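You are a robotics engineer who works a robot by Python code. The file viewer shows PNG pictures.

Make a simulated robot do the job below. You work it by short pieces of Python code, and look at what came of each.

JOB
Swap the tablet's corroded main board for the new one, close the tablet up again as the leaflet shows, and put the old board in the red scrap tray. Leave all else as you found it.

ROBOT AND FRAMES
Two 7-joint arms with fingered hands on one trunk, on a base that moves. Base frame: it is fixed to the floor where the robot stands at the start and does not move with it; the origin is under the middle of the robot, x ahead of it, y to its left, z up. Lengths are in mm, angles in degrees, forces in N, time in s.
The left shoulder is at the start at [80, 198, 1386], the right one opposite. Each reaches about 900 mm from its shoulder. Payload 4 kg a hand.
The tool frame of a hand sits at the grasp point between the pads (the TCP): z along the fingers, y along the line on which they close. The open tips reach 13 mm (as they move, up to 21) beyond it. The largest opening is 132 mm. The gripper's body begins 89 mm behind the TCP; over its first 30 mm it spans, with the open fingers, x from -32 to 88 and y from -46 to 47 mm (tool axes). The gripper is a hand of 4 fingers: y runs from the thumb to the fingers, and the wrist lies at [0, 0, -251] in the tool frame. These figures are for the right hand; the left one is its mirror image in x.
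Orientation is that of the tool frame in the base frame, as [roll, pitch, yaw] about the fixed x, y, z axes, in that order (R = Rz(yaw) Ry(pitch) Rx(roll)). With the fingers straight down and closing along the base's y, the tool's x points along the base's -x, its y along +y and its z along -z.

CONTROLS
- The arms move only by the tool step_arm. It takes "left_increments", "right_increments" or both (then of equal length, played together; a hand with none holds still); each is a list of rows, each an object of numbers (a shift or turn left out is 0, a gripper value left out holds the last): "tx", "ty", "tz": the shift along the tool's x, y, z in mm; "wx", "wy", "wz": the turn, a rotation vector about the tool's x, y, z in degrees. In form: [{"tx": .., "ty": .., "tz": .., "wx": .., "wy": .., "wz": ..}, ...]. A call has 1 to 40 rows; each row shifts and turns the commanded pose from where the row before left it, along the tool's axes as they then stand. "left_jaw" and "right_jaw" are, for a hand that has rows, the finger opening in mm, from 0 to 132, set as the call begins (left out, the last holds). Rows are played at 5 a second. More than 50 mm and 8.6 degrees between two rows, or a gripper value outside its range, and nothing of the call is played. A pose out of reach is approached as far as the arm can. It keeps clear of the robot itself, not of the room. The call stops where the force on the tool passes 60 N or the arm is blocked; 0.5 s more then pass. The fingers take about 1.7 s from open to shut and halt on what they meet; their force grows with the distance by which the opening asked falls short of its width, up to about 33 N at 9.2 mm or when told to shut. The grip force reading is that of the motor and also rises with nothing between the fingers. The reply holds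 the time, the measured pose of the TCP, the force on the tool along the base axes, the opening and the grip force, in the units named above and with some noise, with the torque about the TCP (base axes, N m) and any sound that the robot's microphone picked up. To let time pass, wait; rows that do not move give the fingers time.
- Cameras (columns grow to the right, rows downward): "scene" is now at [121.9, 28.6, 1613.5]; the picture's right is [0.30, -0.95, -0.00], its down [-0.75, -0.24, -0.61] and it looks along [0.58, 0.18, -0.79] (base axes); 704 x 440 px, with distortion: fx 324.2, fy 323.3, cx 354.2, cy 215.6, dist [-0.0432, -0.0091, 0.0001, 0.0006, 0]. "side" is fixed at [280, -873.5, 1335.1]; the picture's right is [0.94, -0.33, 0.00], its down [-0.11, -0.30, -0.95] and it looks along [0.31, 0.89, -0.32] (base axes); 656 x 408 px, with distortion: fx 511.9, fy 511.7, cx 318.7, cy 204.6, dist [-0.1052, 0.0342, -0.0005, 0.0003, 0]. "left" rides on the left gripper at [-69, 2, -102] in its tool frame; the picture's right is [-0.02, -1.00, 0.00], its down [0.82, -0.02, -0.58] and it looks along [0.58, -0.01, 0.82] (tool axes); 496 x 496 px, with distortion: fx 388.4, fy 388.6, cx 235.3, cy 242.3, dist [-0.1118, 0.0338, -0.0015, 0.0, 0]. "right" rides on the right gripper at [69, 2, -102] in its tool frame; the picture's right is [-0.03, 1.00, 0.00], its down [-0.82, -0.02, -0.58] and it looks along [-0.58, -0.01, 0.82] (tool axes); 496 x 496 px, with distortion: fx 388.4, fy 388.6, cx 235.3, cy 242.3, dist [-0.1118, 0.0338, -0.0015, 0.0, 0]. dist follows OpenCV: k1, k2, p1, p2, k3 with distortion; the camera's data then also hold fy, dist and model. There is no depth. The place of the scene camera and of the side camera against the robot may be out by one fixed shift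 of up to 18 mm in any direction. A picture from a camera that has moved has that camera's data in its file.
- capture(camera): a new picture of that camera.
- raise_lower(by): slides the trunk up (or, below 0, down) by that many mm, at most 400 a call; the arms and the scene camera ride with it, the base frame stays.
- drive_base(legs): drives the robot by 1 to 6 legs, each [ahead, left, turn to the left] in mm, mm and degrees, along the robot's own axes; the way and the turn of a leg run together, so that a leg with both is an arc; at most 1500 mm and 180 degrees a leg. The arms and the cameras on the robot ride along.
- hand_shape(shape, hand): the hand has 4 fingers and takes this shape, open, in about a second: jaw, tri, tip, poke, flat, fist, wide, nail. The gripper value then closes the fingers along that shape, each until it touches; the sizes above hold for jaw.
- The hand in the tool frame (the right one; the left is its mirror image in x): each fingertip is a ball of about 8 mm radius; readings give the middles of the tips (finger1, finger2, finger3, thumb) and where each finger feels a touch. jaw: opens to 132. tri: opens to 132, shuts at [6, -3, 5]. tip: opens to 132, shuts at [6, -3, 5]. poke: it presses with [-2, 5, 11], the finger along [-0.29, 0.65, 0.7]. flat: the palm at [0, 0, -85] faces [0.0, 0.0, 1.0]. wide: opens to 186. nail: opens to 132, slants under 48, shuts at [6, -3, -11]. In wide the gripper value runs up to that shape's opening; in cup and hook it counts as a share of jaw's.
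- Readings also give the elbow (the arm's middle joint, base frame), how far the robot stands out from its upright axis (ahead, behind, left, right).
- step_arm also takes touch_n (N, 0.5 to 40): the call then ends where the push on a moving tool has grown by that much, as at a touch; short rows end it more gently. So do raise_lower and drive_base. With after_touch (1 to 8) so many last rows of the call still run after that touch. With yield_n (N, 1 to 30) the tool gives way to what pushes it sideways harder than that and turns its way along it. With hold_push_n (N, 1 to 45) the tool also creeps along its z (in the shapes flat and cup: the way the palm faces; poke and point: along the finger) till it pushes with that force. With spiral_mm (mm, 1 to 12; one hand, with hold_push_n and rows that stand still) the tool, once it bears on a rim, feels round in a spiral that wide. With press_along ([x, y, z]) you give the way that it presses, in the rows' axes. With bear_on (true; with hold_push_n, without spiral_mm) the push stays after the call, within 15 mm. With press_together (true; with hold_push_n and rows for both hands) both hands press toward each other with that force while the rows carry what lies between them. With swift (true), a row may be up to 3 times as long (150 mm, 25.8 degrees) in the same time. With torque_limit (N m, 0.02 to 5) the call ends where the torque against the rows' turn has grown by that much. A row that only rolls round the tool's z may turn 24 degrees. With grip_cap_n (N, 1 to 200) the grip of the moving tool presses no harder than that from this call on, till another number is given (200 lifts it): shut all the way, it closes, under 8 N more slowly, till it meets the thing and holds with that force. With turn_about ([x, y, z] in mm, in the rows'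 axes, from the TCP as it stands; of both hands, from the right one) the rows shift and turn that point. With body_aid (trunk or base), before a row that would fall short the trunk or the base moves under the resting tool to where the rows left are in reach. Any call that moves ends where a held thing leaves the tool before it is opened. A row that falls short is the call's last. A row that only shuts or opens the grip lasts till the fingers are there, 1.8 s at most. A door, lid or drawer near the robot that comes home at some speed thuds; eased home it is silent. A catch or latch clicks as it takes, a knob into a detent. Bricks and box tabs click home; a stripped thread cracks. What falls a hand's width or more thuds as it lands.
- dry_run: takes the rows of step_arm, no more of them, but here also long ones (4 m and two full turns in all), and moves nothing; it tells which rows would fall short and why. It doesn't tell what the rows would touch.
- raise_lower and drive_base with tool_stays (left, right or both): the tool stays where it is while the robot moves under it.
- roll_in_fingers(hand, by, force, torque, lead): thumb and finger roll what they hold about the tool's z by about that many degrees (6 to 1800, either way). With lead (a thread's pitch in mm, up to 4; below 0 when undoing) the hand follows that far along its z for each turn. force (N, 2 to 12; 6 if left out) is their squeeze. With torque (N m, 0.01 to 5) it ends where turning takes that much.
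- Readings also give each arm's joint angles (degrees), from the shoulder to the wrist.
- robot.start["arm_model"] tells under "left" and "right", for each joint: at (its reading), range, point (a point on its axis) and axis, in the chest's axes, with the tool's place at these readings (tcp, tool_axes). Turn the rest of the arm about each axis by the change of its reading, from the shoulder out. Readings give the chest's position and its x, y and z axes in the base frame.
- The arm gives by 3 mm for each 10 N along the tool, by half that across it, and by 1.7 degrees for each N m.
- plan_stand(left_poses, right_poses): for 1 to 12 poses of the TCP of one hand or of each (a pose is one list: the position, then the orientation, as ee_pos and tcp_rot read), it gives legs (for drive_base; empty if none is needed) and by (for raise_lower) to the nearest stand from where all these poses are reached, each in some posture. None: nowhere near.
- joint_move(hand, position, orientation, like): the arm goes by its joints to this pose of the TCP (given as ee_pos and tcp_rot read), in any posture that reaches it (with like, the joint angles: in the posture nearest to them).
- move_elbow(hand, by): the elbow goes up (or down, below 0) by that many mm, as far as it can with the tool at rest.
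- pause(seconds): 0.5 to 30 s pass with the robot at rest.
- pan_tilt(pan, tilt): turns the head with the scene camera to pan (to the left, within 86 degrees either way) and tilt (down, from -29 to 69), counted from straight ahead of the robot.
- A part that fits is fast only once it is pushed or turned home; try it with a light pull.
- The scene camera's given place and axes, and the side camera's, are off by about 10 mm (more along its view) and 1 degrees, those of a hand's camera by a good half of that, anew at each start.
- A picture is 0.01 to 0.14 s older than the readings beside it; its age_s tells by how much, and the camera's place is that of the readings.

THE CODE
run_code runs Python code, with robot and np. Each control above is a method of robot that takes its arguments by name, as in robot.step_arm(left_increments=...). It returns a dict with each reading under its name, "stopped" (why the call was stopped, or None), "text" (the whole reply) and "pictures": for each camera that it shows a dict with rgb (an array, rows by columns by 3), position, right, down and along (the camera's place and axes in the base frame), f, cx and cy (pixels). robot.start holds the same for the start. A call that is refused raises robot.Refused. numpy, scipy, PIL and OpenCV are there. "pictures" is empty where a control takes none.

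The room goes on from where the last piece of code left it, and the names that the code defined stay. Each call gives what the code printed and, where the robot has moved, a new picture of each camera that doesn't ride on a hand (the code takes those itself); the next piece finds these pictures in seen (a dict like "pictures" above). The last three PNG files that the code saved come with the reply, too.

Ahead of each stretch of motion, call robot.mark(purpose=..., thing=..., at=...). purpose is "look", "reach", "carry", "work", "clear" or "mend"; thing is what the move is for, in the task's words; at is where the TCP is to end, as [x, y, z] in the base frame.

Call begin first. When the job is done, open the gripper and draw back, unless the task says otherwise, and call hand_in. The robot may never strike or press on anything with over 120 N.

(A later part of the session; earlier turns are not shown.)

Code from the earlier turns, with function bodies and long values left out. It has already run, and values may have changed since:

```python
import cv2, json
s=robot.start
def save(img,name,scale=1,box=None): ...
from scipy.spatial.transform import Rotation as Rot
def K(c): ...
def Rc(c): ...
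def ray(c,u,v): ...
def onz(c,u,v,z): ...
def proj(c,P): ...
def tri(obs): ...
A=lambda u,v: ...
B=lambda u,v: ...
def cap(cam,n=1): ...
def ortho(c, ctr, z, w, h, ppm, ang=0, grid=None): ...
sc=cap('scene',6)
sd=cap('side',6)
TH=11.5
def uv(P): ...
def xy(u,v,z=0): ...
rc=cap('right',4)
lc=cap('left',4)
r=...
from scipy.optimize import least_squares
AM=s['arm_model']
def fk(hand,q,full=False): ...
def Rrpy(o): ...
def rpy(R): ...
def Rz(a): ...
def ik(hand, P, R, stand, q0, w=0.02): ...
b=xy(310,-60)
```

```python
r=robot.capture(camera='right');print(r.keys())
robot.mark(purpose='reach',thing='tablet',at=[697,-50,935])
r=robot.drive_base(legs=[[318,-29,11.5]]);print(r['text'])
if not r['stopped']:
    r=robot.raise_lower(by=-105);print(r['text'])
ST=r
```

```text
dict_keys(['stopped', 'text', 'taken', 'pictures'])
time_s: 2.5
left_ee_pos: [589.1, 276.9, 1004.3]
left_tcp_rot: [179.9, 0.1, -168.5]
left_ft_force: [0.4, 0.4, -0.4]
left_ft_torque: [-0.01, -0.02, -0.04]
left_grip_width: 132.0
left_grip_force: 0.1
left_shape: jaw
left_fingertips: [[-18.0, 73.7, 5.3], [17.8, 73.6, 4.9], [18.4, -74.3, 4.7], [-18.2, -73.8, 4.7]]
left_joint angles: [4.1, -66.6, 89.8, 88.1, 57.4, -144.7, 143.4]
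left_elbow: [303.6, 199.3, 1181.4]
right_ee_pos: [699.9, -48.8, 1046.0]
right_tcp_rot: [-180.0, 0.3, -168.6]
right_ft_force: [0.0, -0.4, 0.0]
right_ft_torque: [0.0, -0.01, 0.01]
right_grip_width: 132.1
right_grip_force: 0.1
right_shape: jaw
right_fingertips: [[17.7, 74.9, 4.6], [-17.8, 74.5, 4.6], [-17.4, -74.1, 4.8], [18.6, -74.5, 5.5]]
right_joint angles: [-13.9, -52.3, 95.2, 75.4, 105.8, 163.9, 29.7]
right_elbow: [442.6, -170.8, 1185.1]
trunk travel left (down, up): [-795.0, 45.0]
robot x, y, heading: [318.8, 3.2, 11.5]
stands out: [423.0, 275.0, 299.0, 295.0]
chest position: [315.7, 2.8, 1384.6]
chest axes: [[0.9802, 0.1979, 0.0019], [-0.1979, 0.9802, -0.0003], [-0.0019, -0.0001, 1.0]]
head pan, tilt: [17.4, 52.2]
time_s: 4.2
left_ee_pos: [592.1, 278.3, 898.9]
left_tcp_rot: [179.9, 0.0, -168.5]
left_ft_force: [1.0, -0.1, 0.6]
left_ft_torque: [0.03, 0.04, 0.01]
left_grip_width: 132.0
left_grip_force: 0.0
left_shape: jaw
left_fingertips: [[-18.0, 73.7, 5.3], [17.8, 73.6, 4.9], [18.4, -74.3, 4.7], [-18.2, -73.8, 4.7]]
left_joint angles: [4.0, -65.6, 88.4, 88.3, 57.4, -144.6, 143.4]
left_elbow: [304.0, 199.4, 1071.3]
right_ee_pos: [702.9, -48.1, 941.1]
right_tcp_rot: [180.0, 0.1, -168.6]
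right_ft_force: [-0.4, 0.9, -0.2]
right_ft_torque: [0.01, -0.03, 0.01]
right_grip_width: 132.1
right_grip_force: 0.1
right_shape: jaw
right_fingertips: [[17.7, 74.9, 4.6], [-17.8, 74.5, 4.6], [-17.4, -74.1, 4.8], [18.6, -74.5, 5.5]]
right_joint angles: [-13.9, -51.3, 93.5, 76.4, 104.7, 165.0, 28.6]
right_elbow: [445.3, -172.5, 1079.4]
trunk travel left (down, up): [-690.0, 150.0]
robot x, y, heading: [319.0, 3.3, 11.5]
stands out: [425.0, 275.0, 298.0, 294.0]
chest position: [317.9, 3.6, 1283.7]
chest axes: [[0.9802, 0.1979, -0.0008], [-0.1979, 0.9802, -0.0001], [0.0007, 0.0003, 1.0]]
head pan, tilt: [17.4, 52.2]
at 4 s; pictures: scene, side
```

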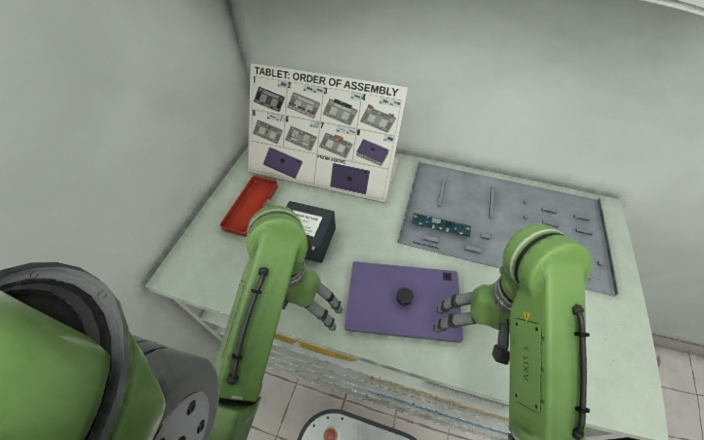

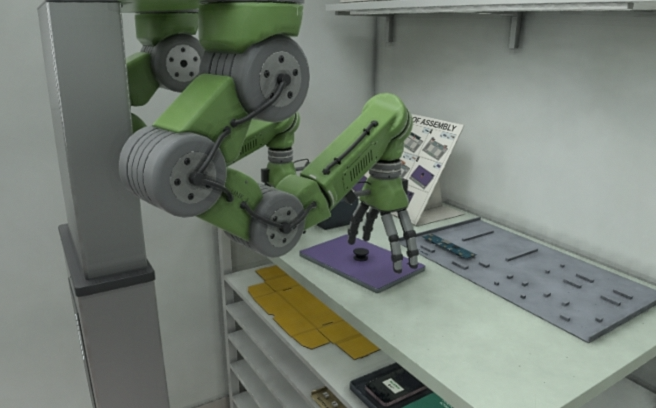

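```python
sc1=cap('scene',8); rc1=cap('right',6)
save(sc1['rgb'],'a.png',7.5,(242,58,412,205))
save(rc1['rgb'][::-1,::-1],'b.png',2.5)

from scipy.spatial.transform import Slerp
LAST=ST
def pose(hand,r=None):
    r=r or LAST
    return np.array(r[hand+'_ee_pos'],float),Rrpy(r[hand+'_tcp_rot'])
def stand(r=None):
    r=r or LAST
    c=r['chest position'];return (c[0],c[1],r['robot x, y, heading'][2],c[2])
def down(yaw,pitch=0,roll=0):
    # fingers down, start-like orientation turned by yaw about z; pitch>0 tips the fingers toward the hand's front (-tool x)
    return Rz(yaw)@Rot.from_euler('y',-pitch,degrees=True).as_matrix()@Rot.from_euler('x',roll,degrees=True).as_matrix()@np.diag([-1.,1,-1])
def rows_from(poses):
    rows=[]
    for (P0,R0),(P1,R1) in zip(poses[:-1],poses[1:]):
        t=R0.T@(P1-P0);w=np.degrees(Rot.from_matrix(R0.T@R1).as_rotvec())
        rows.append(dict(tx=float(t[0]),ty=float(t[1]),tz=float(t[2]),wx=float(w[0]),wy=float(w[1]),wz=float(w[2])))
    return rows
def plan(start,wps,v=32,w=7,n=None,blend=25):
    # flowing path through waypoints [(P,R)], corners rounded, eased at both ends
    pts=[start]+[(np.array(p,float),R) for p,R in wps]
    L=[max(np.linalg.norm(b[0]-a[0])/v,np.degrees(Rot.from_matrix(a[1].T@b[1]).magnitude())/w,1e-3) for a,b in zip(pts[:-1],pts[1:])]
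    S=np.r_[0,np.cumsum(L)]
    sl=Slerp(S,Rot.from_matrix([p[1] for p in pts]));PP=np.array([p[0] for p in pts])
    lin=lambda x:np.array([np.interp(x,S,PP[:,k]) for k in range(3)])
    def at(x):
        for i in range(1,len(S)-1):
            da=np.linalg.norm(PP[i]-PP[i-1]);db=np.linalg.norm(PP[i+1]-PP[i])
            a=L[i-1]*min(.45,blend/max(da,1e-6));b=L[i]*min(.45,blend/max(db,1e-6))
            if S[i]-a<x<S[i]+b:
                t=(x-S[i]+a)/(a+b);return (1-t)**2*lin(S[i]-a)+2*t*(1-t)*PP[i]+t*t*lin(S[i]+b)
        return lin(x)
    N=n or int(np.ceil(S[-1]))+2
    wt=np.ones(N)
    if N>=5: wt[0]=wt[-1]=.3;wt[1]=wt[-2]=.7
    elif N>=3: wt[0]=wt[-1]=.5
    xs=np.r_[0,np.cumsum(wt)]/wt.sum()*S[-1];xs[-1]=S[-1]
    return [(at(x),sl(min(x,S[-1])).as_matrix()) for x in xs]
def show(r,hands=('right',)):
    print('t',r['time_s'],'stopped',r['stopped'])
    for h in hands:
        print(h,r[h+'_ee_pos'],r[h+'_tcp_rot'],'F',r[h+'_ft_force'],'T',r[h+'_ft_torque'],'w',r[h+'_grip_width'],'gf',r[h+'_grip_force'],'q',r[h+'_joint angles'])
    known=('time_s','left_ee','left_tcp','left_ft','left_grip','left_shape','left_fingertips','left_joint','left_elbow','right_ee','right_tcp','right_ft','right_grip','right_shape','right_fingertips','right_joint','right_elbow','trunk','robot x','stands','chest','head')
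    for l in r['text'].split('\n'):
        if not l.startswith(known): print('  >',l)
def step(hand,rows,jaw=None,quiet=False,**kw):
    global LAST
    a={hand+'_increments':rows}
    if jaw is not None:a[hand+'_jaw']=float(jaw)
    r=robot.step_arm(**a,**kw);LAST=r
    if not quiet: show(r,(hand,))
    return r
def go(hand,wps,jaw=None,v=32,w=7,blend=25,dry=False,n=None,**kw):
    rows=rows_from(plan(pose(hand),wps,v,w,n,blend))
    if dry:
        print(len(rows),'rows:',robot.dry_run(**{hand+'_increments':rows})['text']);return
    return step(hand,rows,jaw,**kw)
def chk(hand,wps,v=32,w=7):
    q=LAST[hand+'_joint angles']
    for i,(P,R) in enumerate(plan(pose(hand),wps,v,w)):
        q,e=ik(hand,P,R,stand(),q)
        if i%3==0 or e>1: print(i,P,q,round(e,1))
    print('end',q)
wl=[(xy(660,170,990),down(TH,25)),(xy(880,235,1050),down(TH,80))]
chk('left',wl);go('left',wl,dry=True)
```

```text
0 [592.1 278.3 898.9] [   3.9  -65.2   88.6   87.8   57.4 -144.6  143.6] 0.0
3 [603.2 288.9 947.5] [   7.2  -66.    80.2  107.7   55.2 -139.4  137.1] 0.0
6 [643.6 314.5 999.1] [  14.5  -58.    66.1  123.4   50.5 -122.8  121.6] 0.0
9 [ 717.2  353.6 1020.9] [ 20.1 -44.8  50.9 124.   44.8 -94.6 103. ] 0.0
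12 [ 790.9  392.7 1042.7] [ 22.  -32.5  38.5 117.   43.5 -63.2  84.2] 0.0
end [ 22.  -27.7  34.4 113.2  45.2 -52.7  76.7]
14 rows: left hand would fall short: row 3, 4, 5, 6, 7, 8, 9, 10, 11, 12, 13, 14 (row 3: the arm would meet the robot's body; short by 24.0 mm and 6.0 degrees; another posture of the arm reaches the last pose; with body_aid the robot looks for a place from which the rows are in reach)
left fingertips at the last pose, as now bent (base frame): [[808.0, 479.0, 1067.0], [802.0, 478.0, 1032.0], [831.0, 332.0, 1032.0], [837.0, 334.0, 1068.0]]
at 4 s; pictures: scene, side, a.png, b.png
```

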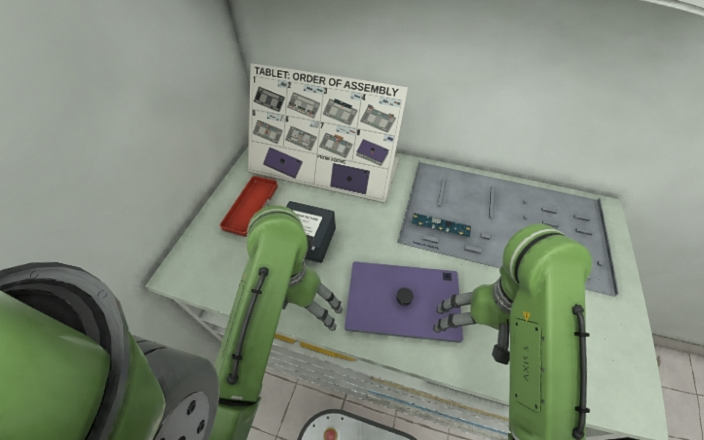

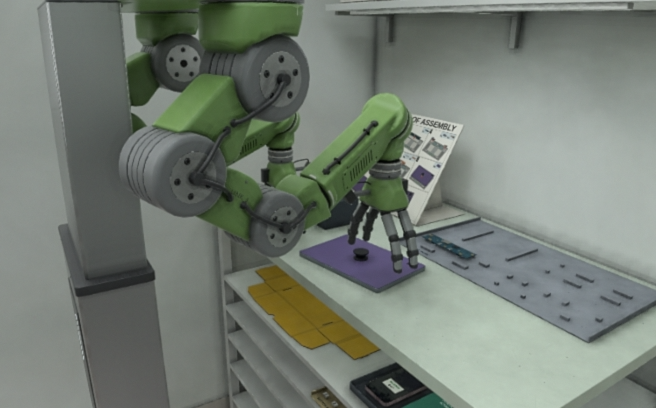

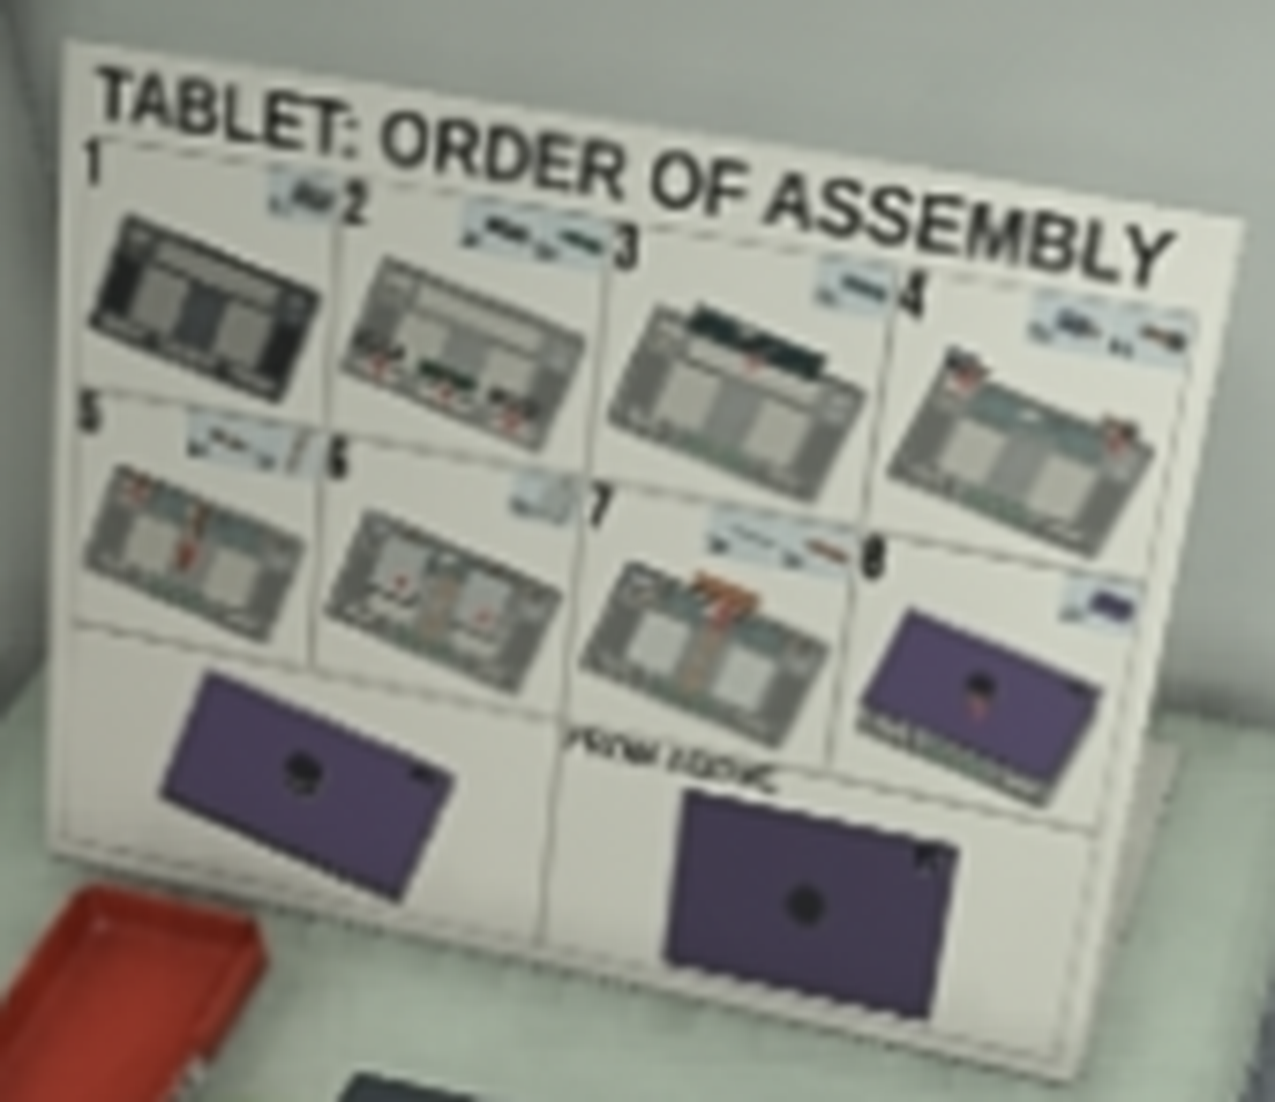

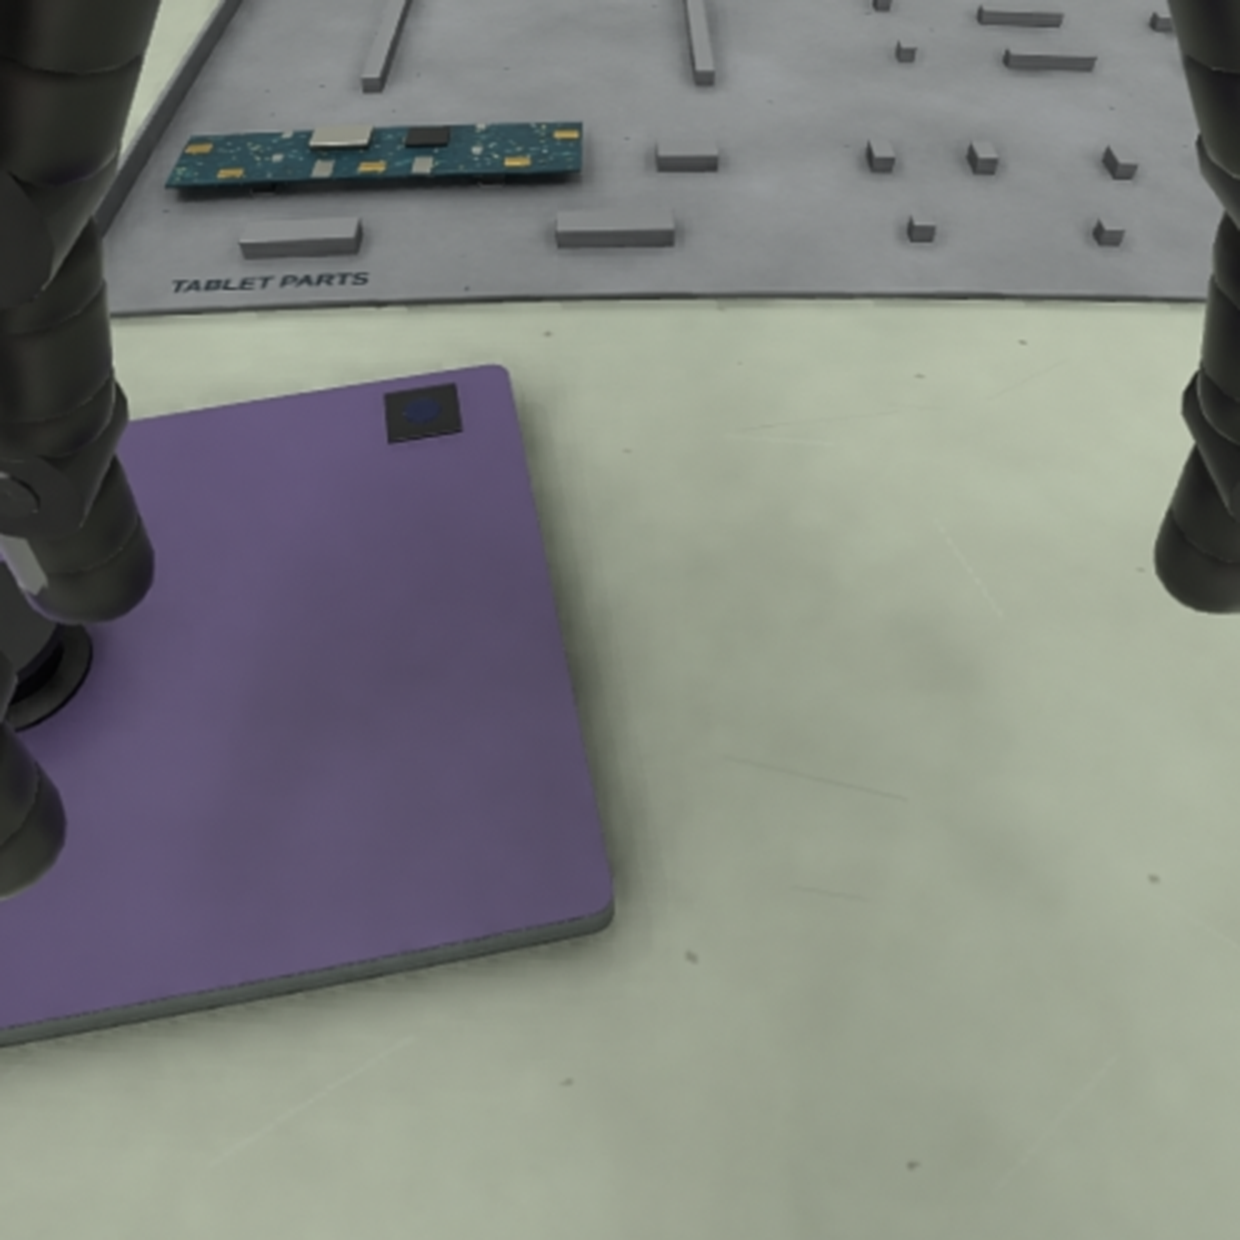

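```python
def wristpose(W,R): return (np.array(W)+R[:,2]*251,R)
wl=[wristpose(xy(655,200,1150),down(TH,40)),wristpose(xy(640,255,1095),down(TH,88))]
print([uv(p[0]) for p in wl])
chk('left',wl);go('left',wl,dry=True,blend=100)
```

```text
[array([816.3, 200. , 957.7]), array([ 890.8,  255. , 1086.2])]
0 [592.1 278.3 898.9] [   3.9  -65.2   88.6   87.8   57.4 -144.6  143.6] 0.0
3 [647.  304.6 918.1] [   7.3  -55.6   79.6   94.3   50.8 -133.3  132.5] 0.0
6 [729.3 344.  946.9] [  11.9  -43.4   67.4   98.8   42.2 -110.6  115.8] 0.0
9 [777.  377.5 992.8] [ 17.6 -39.   57.5 104.9  39.6 -85.8  99.6] 0.0
12 [ 804.1  407.5 1048.9] [ 23.2 -34.8  48.  108.1  45.1 -61.1  81.1] 0.0
15 [ 822.1  427.5 1086.2] [ 25.3 -28.6  40.6 106.8  54.4 -45.6  65.5] 0.0
end [ 25.3 -28.6  40.6 106.8  54.4 -45.6  65.5]
15 rows: left hand would fall short: row 3 (row 3: the arm would meet the robot's body; short by 9.0 mm and 2.0 degrees; another posture of the arm reaches the last pose; with body_aid the robot looks for a place from which the rows are in reach)
left fingertips at the last pose, as now bent (base frame): [[812.0, 500.0, 1104.0], [811.0, 500.0, 1068.0], [840.0, 355.0, 1069.0], [841.0, 355.0, 1104.0]]
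at 4 s; pictures: scene, side
```

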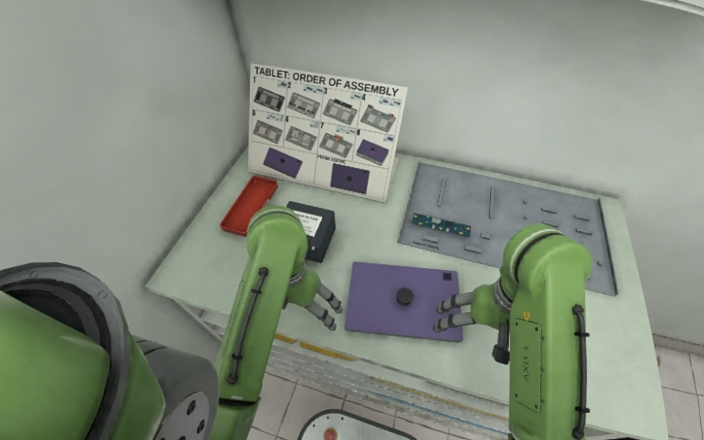

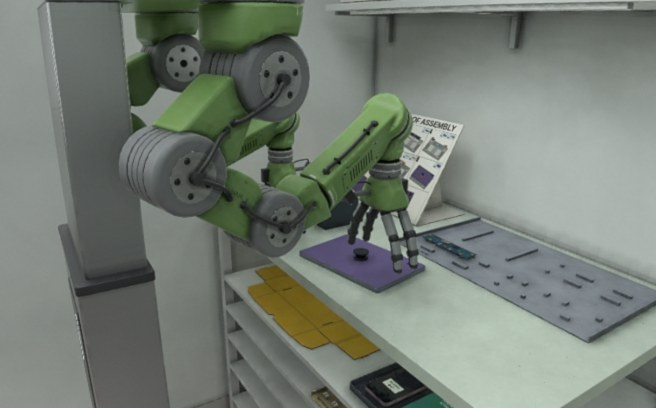

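```python
for w1 in ([690,160,1195],[680,150,1185],[700,145,1200]):
    wl=[wristpose(xy(*w1),down(TH,10)),wristpose(xy(675,205,1165),down(TH,48)),wristpose(xy(640,255,1095),down(TH,88))]
    print([uv(p[0]) for p in wl]);go('left',wl,dry=True,blend=60)
    print([tuple(uv(p[0]).round()) for p in plan(pose('left'),wl,blend=60)][:9])
```

```text
[array([733.6, 160. , 947.8]), array([861.5, 205. , 997. ]), array([ 890.8,  255. , 1086.2])]
17 rows: every row is in reach
left fingertips at the last pose, as now bent (base frame): [[812.0, 500.0, 1105.0], [811.0, 500.0, 1069.0], [840.0, 354.0, 1069.0], [841.0, 355.0, 1105.0]]
[(np.float64(636.0), np.float64(155.0), np.float64(899.0)), (np.float64(644.0), np.float64(155.0), np.float64(903.0)), (np.float64(663.0), np.float64(156.0), np.float64(913.0)), (np.float64(691.0), np.float64(158.0), np.float64(926.0)), (np.float64(714.0), np.float64(160.0), np.float64(938.0)), (np.float64(739.0), np.float64(165.0), np.float64(949.0)), (np.float64(764.0), np.float64(171.0), np.float64(959.0)), (np.float64(790.0), np.float64(180.0), np.float64(970.0)), (np.float64(813.0), np.float64(188.0), np.float64(978.0))]
[array([723.6, 150. , 937.8]), array([861.5, 205. , 997. ]), array([ 890.8,  255. , 1086.2])]
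17 rows: every row is in reach
left fingertips at the last pose, as now bent (base frame): [[812.0, 500.0, 1105.0], [811.0, 500.0, 1069.0], [840.0, 355.0, 1069.0], [841.0, 355.0, 1105.0]]
[(np.float64(636.0), np.float64(155.0), np.float64(899.0)), (np.float64(644.0), np.float64(154.0), np.float64(903.0)), (np.float64(663.0), np.float64(153.0), np.float64(911.0)), (np.float64(690.0), np.float64(152.0), np.float64(923.0)), (np.float64(713.0), np.float64(153.0), np.float64(933.0)), (np.float64(738.0), np.float64(158.0), np.float64(944.0)), (np.float64(765.0), np.float64(167.0), np.float64(956.0)), (np.float64(791.0), np.float64(177.0), np.float64(967.0)), (np.float64(814.0), np.float64(186.0), np.float64(977.0))]
[array([743.6, 145. , 952.8]), array([861.5, 205. , 997. ]), array([ 890.8,  255. , 1086.2])]
17 rows: every row is in reach
left fingertips at the last pose, as now bent (base frame): [[812.0, 500.0, 1105.0], [811.0, 500.0, 1069.0], [840.0, 354.0, 1069.0], [841.0, 355.0, 1105.0]]
[(np.float64(636.0), np.float64(155.0), np.float64(899.0)), (np.float64(644.0), np.float64(154.0), np.float64(903.0)), (np.float64(664.0), np.float64(152.0), np.float64(913.0)), (np.float64(692.0), np.float64(150.0), np.float64(927.0)), (np.float64(717.0), np.float64(149.0), np.float64(939.0)), (np.float64(741.0), np.float64(152.0), np.float64(950.0)), (np.float64(766.0), np.float64(159.0), np.float64(961.0)), (np.float64(791.0), np.float64(169.0), np.float64(970.0)), (np.float64(813.0), np.float64(180.0), np.float64(979.0))]
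at 4 s; pictures: scene, side
```

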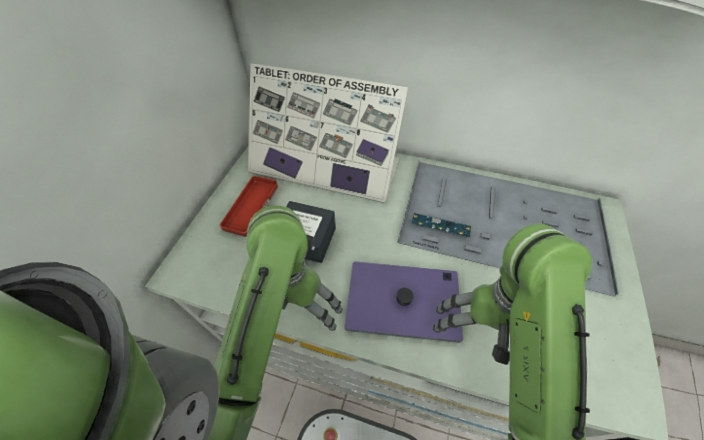

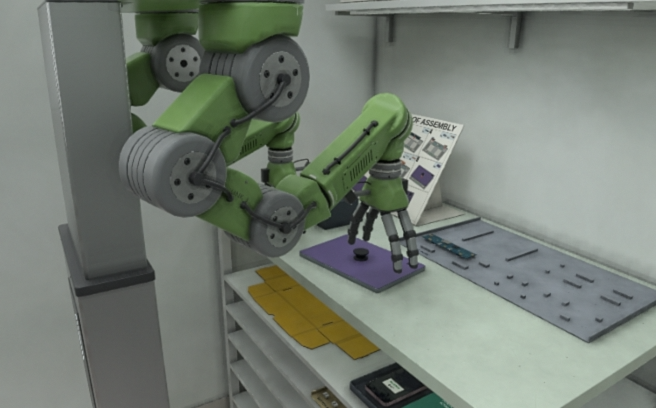

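```python
for w1,p1 in (([685,165,1215],3),([690,165,1212],4),([700,165,1215],2)):
    wl=[wristpose(xy(*w1),down(TH,p1)),wristpose(xy(680,205,1180),down(TH,48)),wristpose(xy(640,255,1095),down(TH,88))]
    rows=rows_from(plan(pose('left'),wl,blend=30));t=robot.dry_run(left_increments=rows)['text'];print(w1,t)
    if 'every row' in t: break
if 'every row' in t:
    robot.mark(purpose='look',thing='leaflet',at=wl[-1][0].tolist())
    step('left',rows)
    lf=cap('left',8);save(lf['rgb'],'a.png',2.8)
```

```text
[685, 165, 1215] every row is in reach
left fingertips at the last pose, as now bent (base frame): [[812.0, 500.0, 1104.0], [811.0, 499.0, 1068.0], [840.0, 354.0, 1069.0], [841.0, 354.0, 1105.0]]
t 5.8 stopped None
left [681.4, 315.1, 973.6] [-180.0, 11.4, -168.8] F [0.6, -0.7, 0.0] T [0.0, 0.02, 0.0] w 132.0 gf 0.0 q [7.1, -43.7, 87.9, 84.0, 71.3, -159.0, 153.4]
  > left hand out of reach, approached as far as the arm can: row 6 (row 6: the arm would meet the robot's body; short by 26.0 mm and 6.0 degrees)
  > left joints allow a turn about the tool's z of: [330.0, 0.0]
at 6 s; pictures: scene, side, a.png
```

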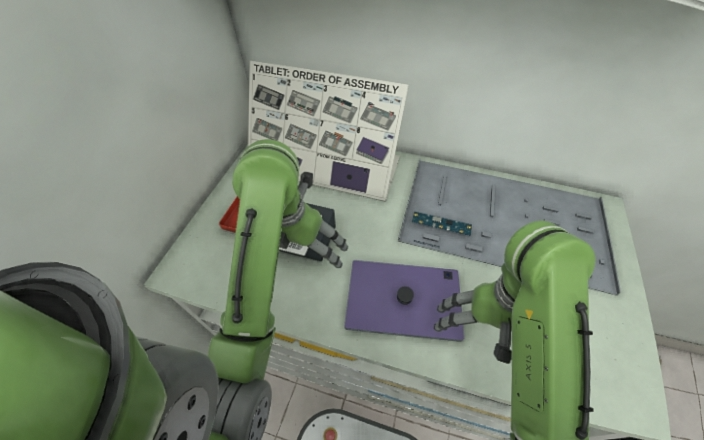

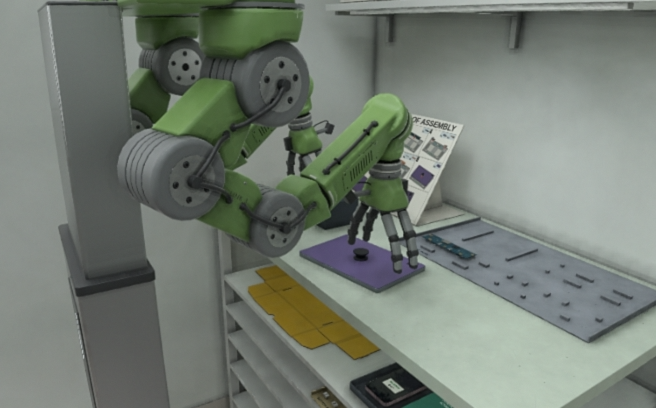

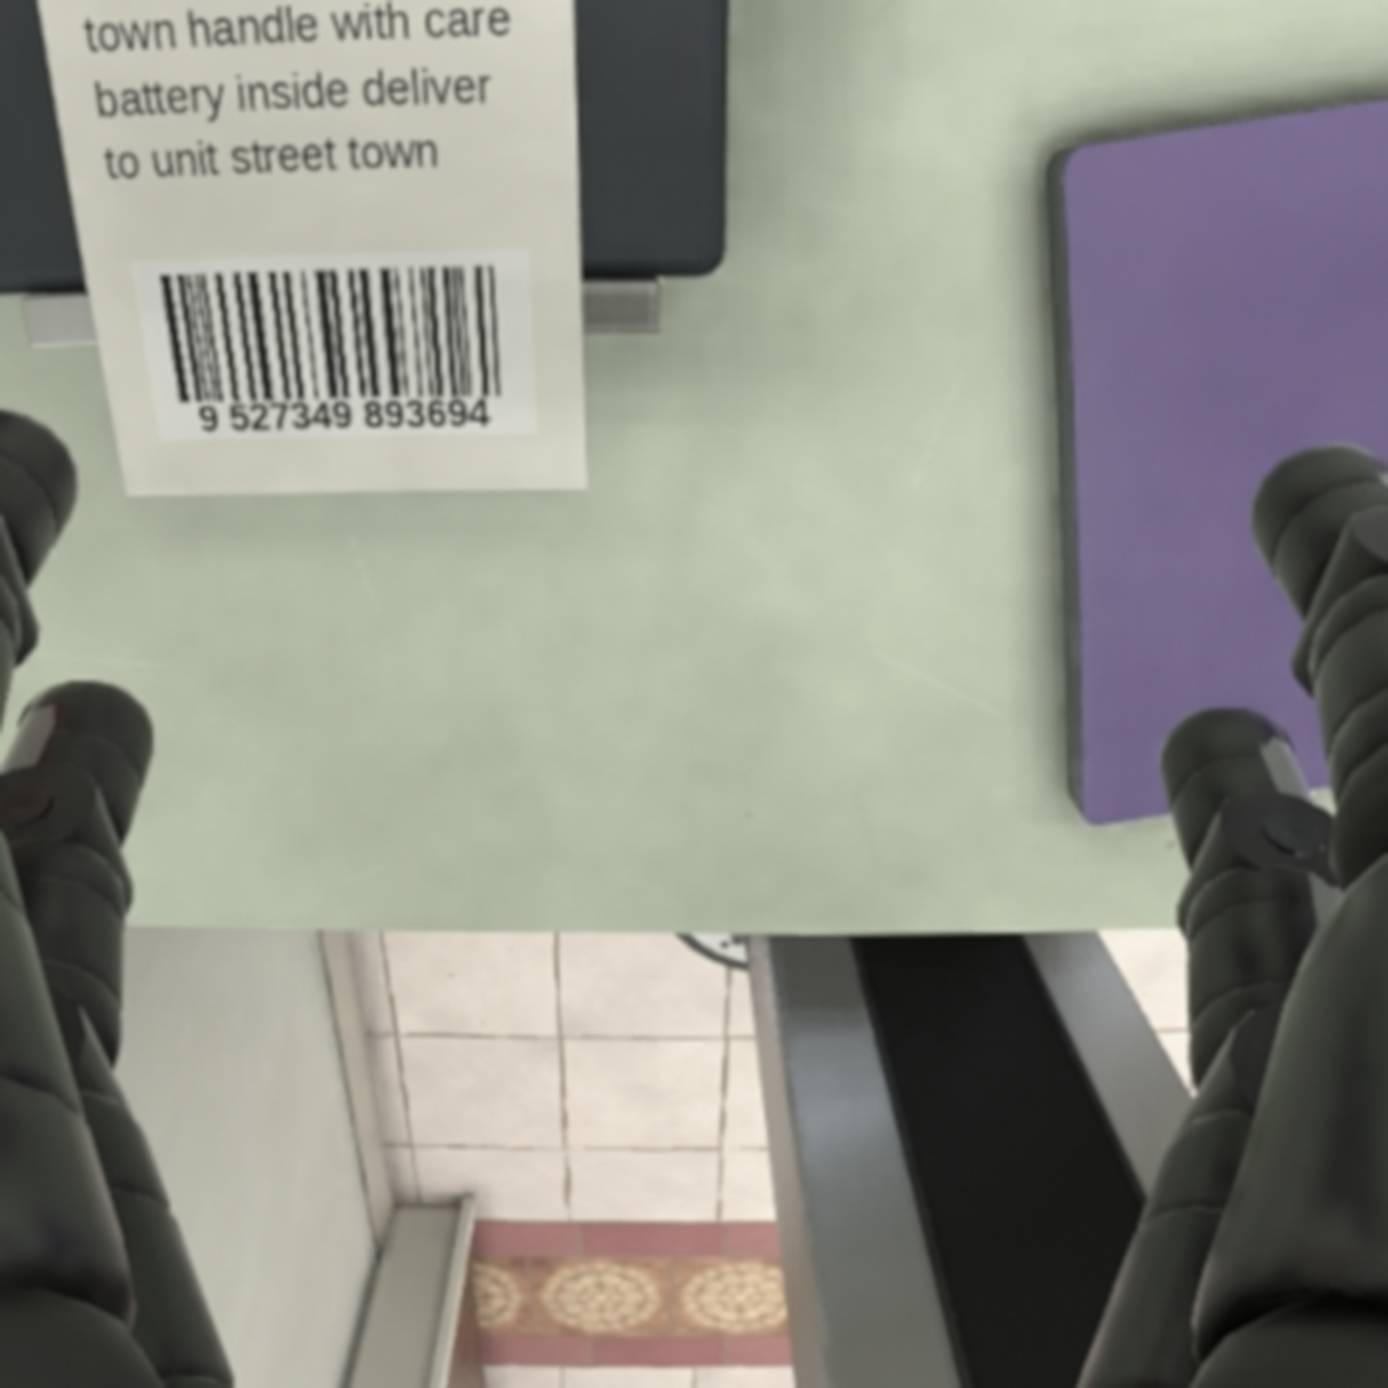

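```python
P,R=pose('left');print(uv(P-R[:,2]*251))
for w2,w3 in (([710,215,1175],[655,255,1100]),([730,215,1175],[665,255,1100])):
    wl=[wristpose(xy(*w2),down(TH,42)),wristpose(xy(*w3),down(TH,85))]
    rows=rows_from(plan(pose('left'),wl,blend=60));t=robot.dry_run(left_increments=rows)['text'];print(w2,t,[uv(p[0]) for p in wl])
    if 'every row' in t: break
if 'every row' in t:
    robot.mark(purpose='look',thing='leaflet',at=wl[-1][0].tolist())
    step('left',rows)
    lf=cap('left',8);save(lf['rgb'],'a.png',2.8)
```

```text
[ 680.9  173.2 1219.6]
[710, 215, 1175] every row is in reach
left fingertips at the last pose, as now bent (base frame): [[825.0, 504.0, 1097.0], [822.0, 503.0, 1061.0], [852.0, 358.0, 1061.0], [855.0, 359.0, 1097.0]] [array([878. , 215. , 988.5]), array([ 905. ,  255. , 1078.1])]
t 9.7 stopped None
left [834.0, 430.7, 1078.3] [-179.0, 85.0, -167.2] F [-0.4, 0.3, 0.4] T [0.01, 0.0, -0.01] w 132.0 gf 0.1 q [24.4, -20.7, 32.3, 112.0, 49.0, -52.1, 75.0]
  > left joints allow a turn about the tool's z of: [250.0, -110.0]
at 10 s; pictures: scene, side, a.png
```

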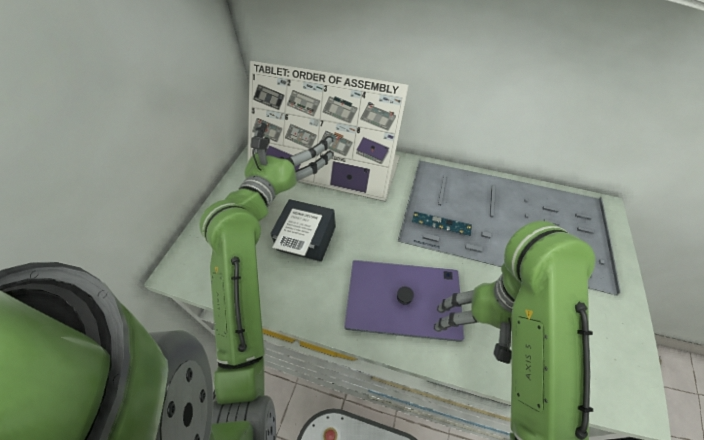

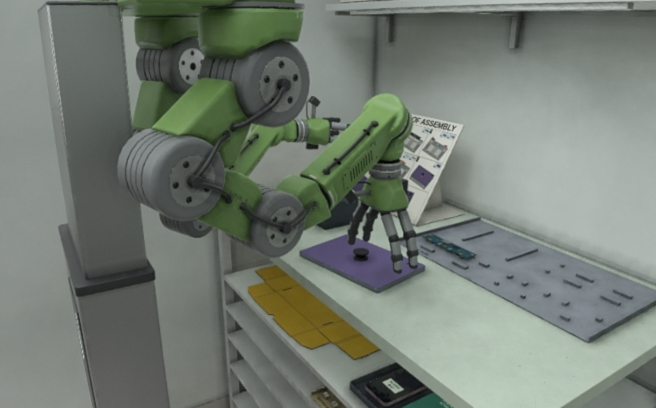

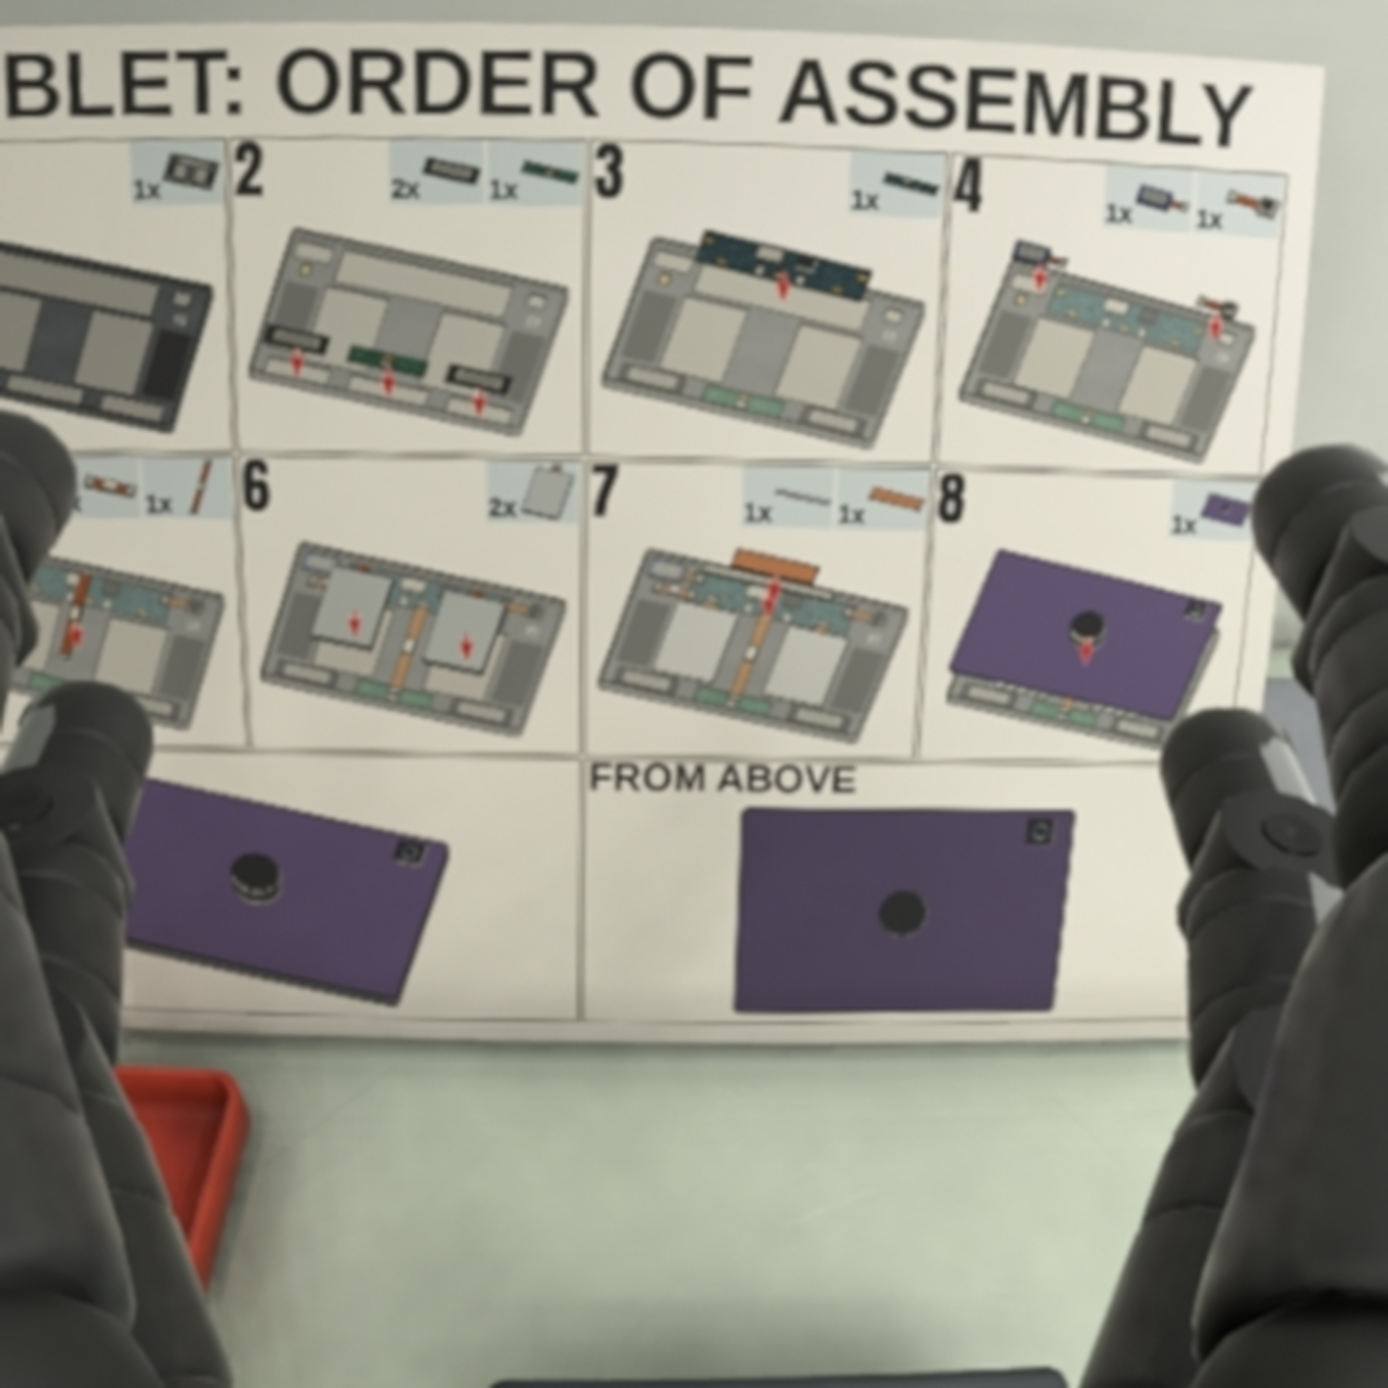

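```python
lf=cap('left',16)
def sharp(im,s=1.2,a=1.2):
    f=im.astype(np.float32);g=cv2.GaussianBlur(f,(0,0),s);return np.clip(f+a*(f-g),0,255).astype(np.uint8)
sh=sharp(lf['rgb'])
save(sh,'a.png',6,(208,50,464,170))
save(sh,'b.png',6.5,(0,160,212,272))
save(sh,'c.png',6,(205,160,455,275))
```

```text
at 10 s; pictures: a.png, b.png, c.png
```

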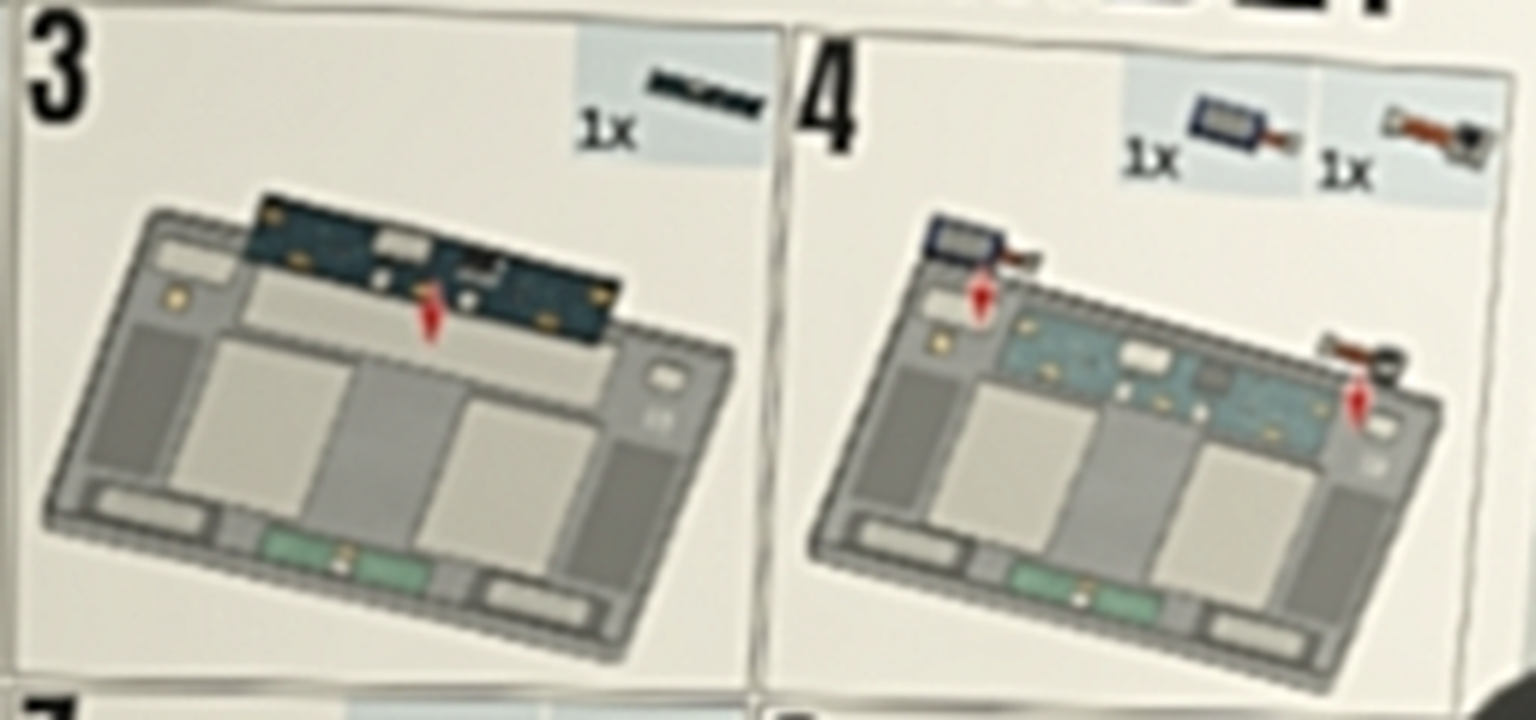

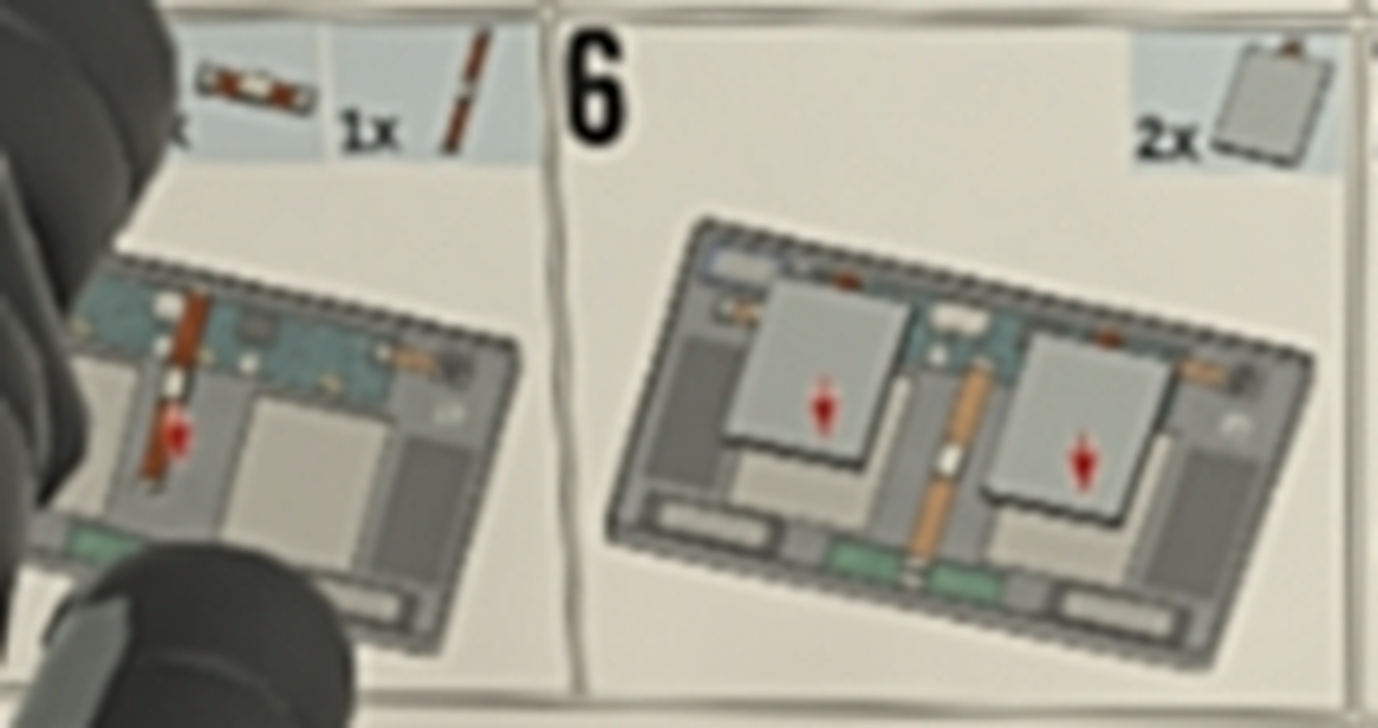

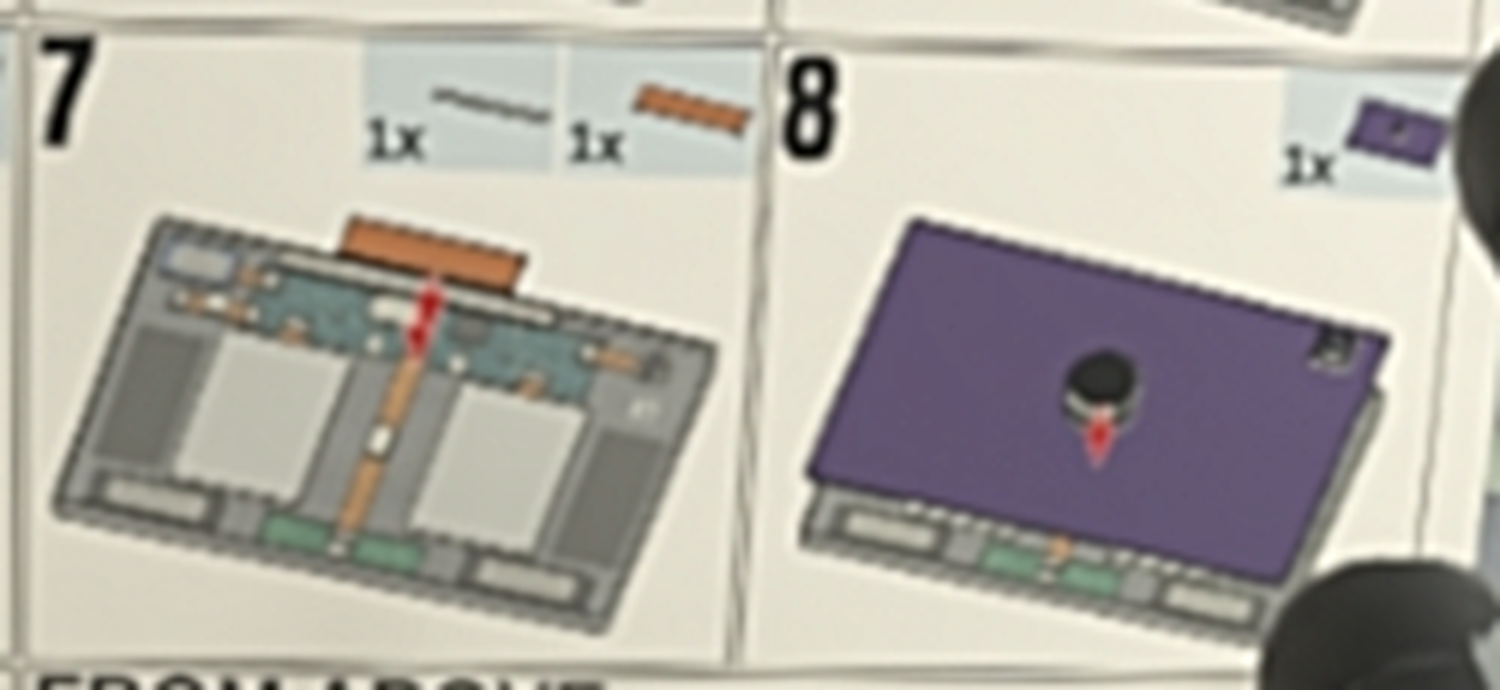

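```python
VIEWS={}
def snap(name,hand='right',n=6):
    c=cap(hand,n);c['tcp']=pose(hand);c['hand']=hand;VIEWS[name]=c;return c
rc1=snap('r1')
print({k:v for k,v in rc1.items() if k!='rgb'})
for i in range(3): print(robot.capture(camera='right')['pictures']['right']['position'])
f=lambda u,v:(495-((u+.5)/2.5-.5),495-((v+.5)/2.5-.5))
r0=rc
print('corner near right',tri([(rc1,*f(612,910)),(r0,(781+.5)/2.5-.5,(936+.5)/2.5-.5)]))
print('corner far right',tri([(rc1,*f(507,364)),(r0,(859+.5)/2.5-.5,(1087+.5)/2.5-.5)]))
print('lens',tri([(rc1,*f(422,412)),(r0,(893+.5)/2.5-.5,(1066+.5)/2.5-.5)]))
sc2=cap('scene',6);sd2=cap('side',6)
print('knob r0',onz(r0,1066/2.5,985/2.5,868),'scene',onz(sc2,404.7,294.5,868))
print(tri([(r0,1066/2.5-.3,985/2.5-.3),(sc2,404.7,294.5)]))
save(np.hstack([ortho(rc1,(740,90),848,320,300,2,0,20),ortho(sc2,(740,90),848,320,300,2,0,20)]),'a.png')
save(r0['rgb'],'b.png',10,(390,360,460,420))
```

```text
{'position': array([ 634. ,  -60.8, 1042.3]), 'right': array([-0.2,  1. ,  0. ]), 'down': array([0.8, 0.1, 0.6]), 'along': array([ 0.6,  0.1, -0.8]), 'f': 388.4, 'cx': 235.3, 'cy': 242.3, 'fy': 388.6, 'dist': array([-0.1,  0. , -0. ,  0. ,  0. ]), 'model': 'radial', 'age_s': 0.073, 'tcp': (array([703.1, -47.8, 940.6]), array([[-1. , -0.2,  0. ],
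       [-0.2,  1. ,  0. ],
       [-0. ,  0. , -1. ]])), 'hand': 'right'}
[ 634.   -60.8 1042.3]
[ 634.   -60.8 1042.3]
[ 634.   -60.8 1042.3]
corner near right (array([692.1, -42.9, 870.1]), [0.3, 0.3])
corner far right (array([829.7,  13.6, 876.3]), [1.2, 1.2])
lens (array([808.4,  29.8, 875.9]), [0.7, 0.7])
knob r0 [749.8 115.  868. ] scene [730.9  99.3 868. ]
(array([722.1,  99. , 885.3]), [1.1, 1.1])
at 10 s; pictures: a.png, b.png
```

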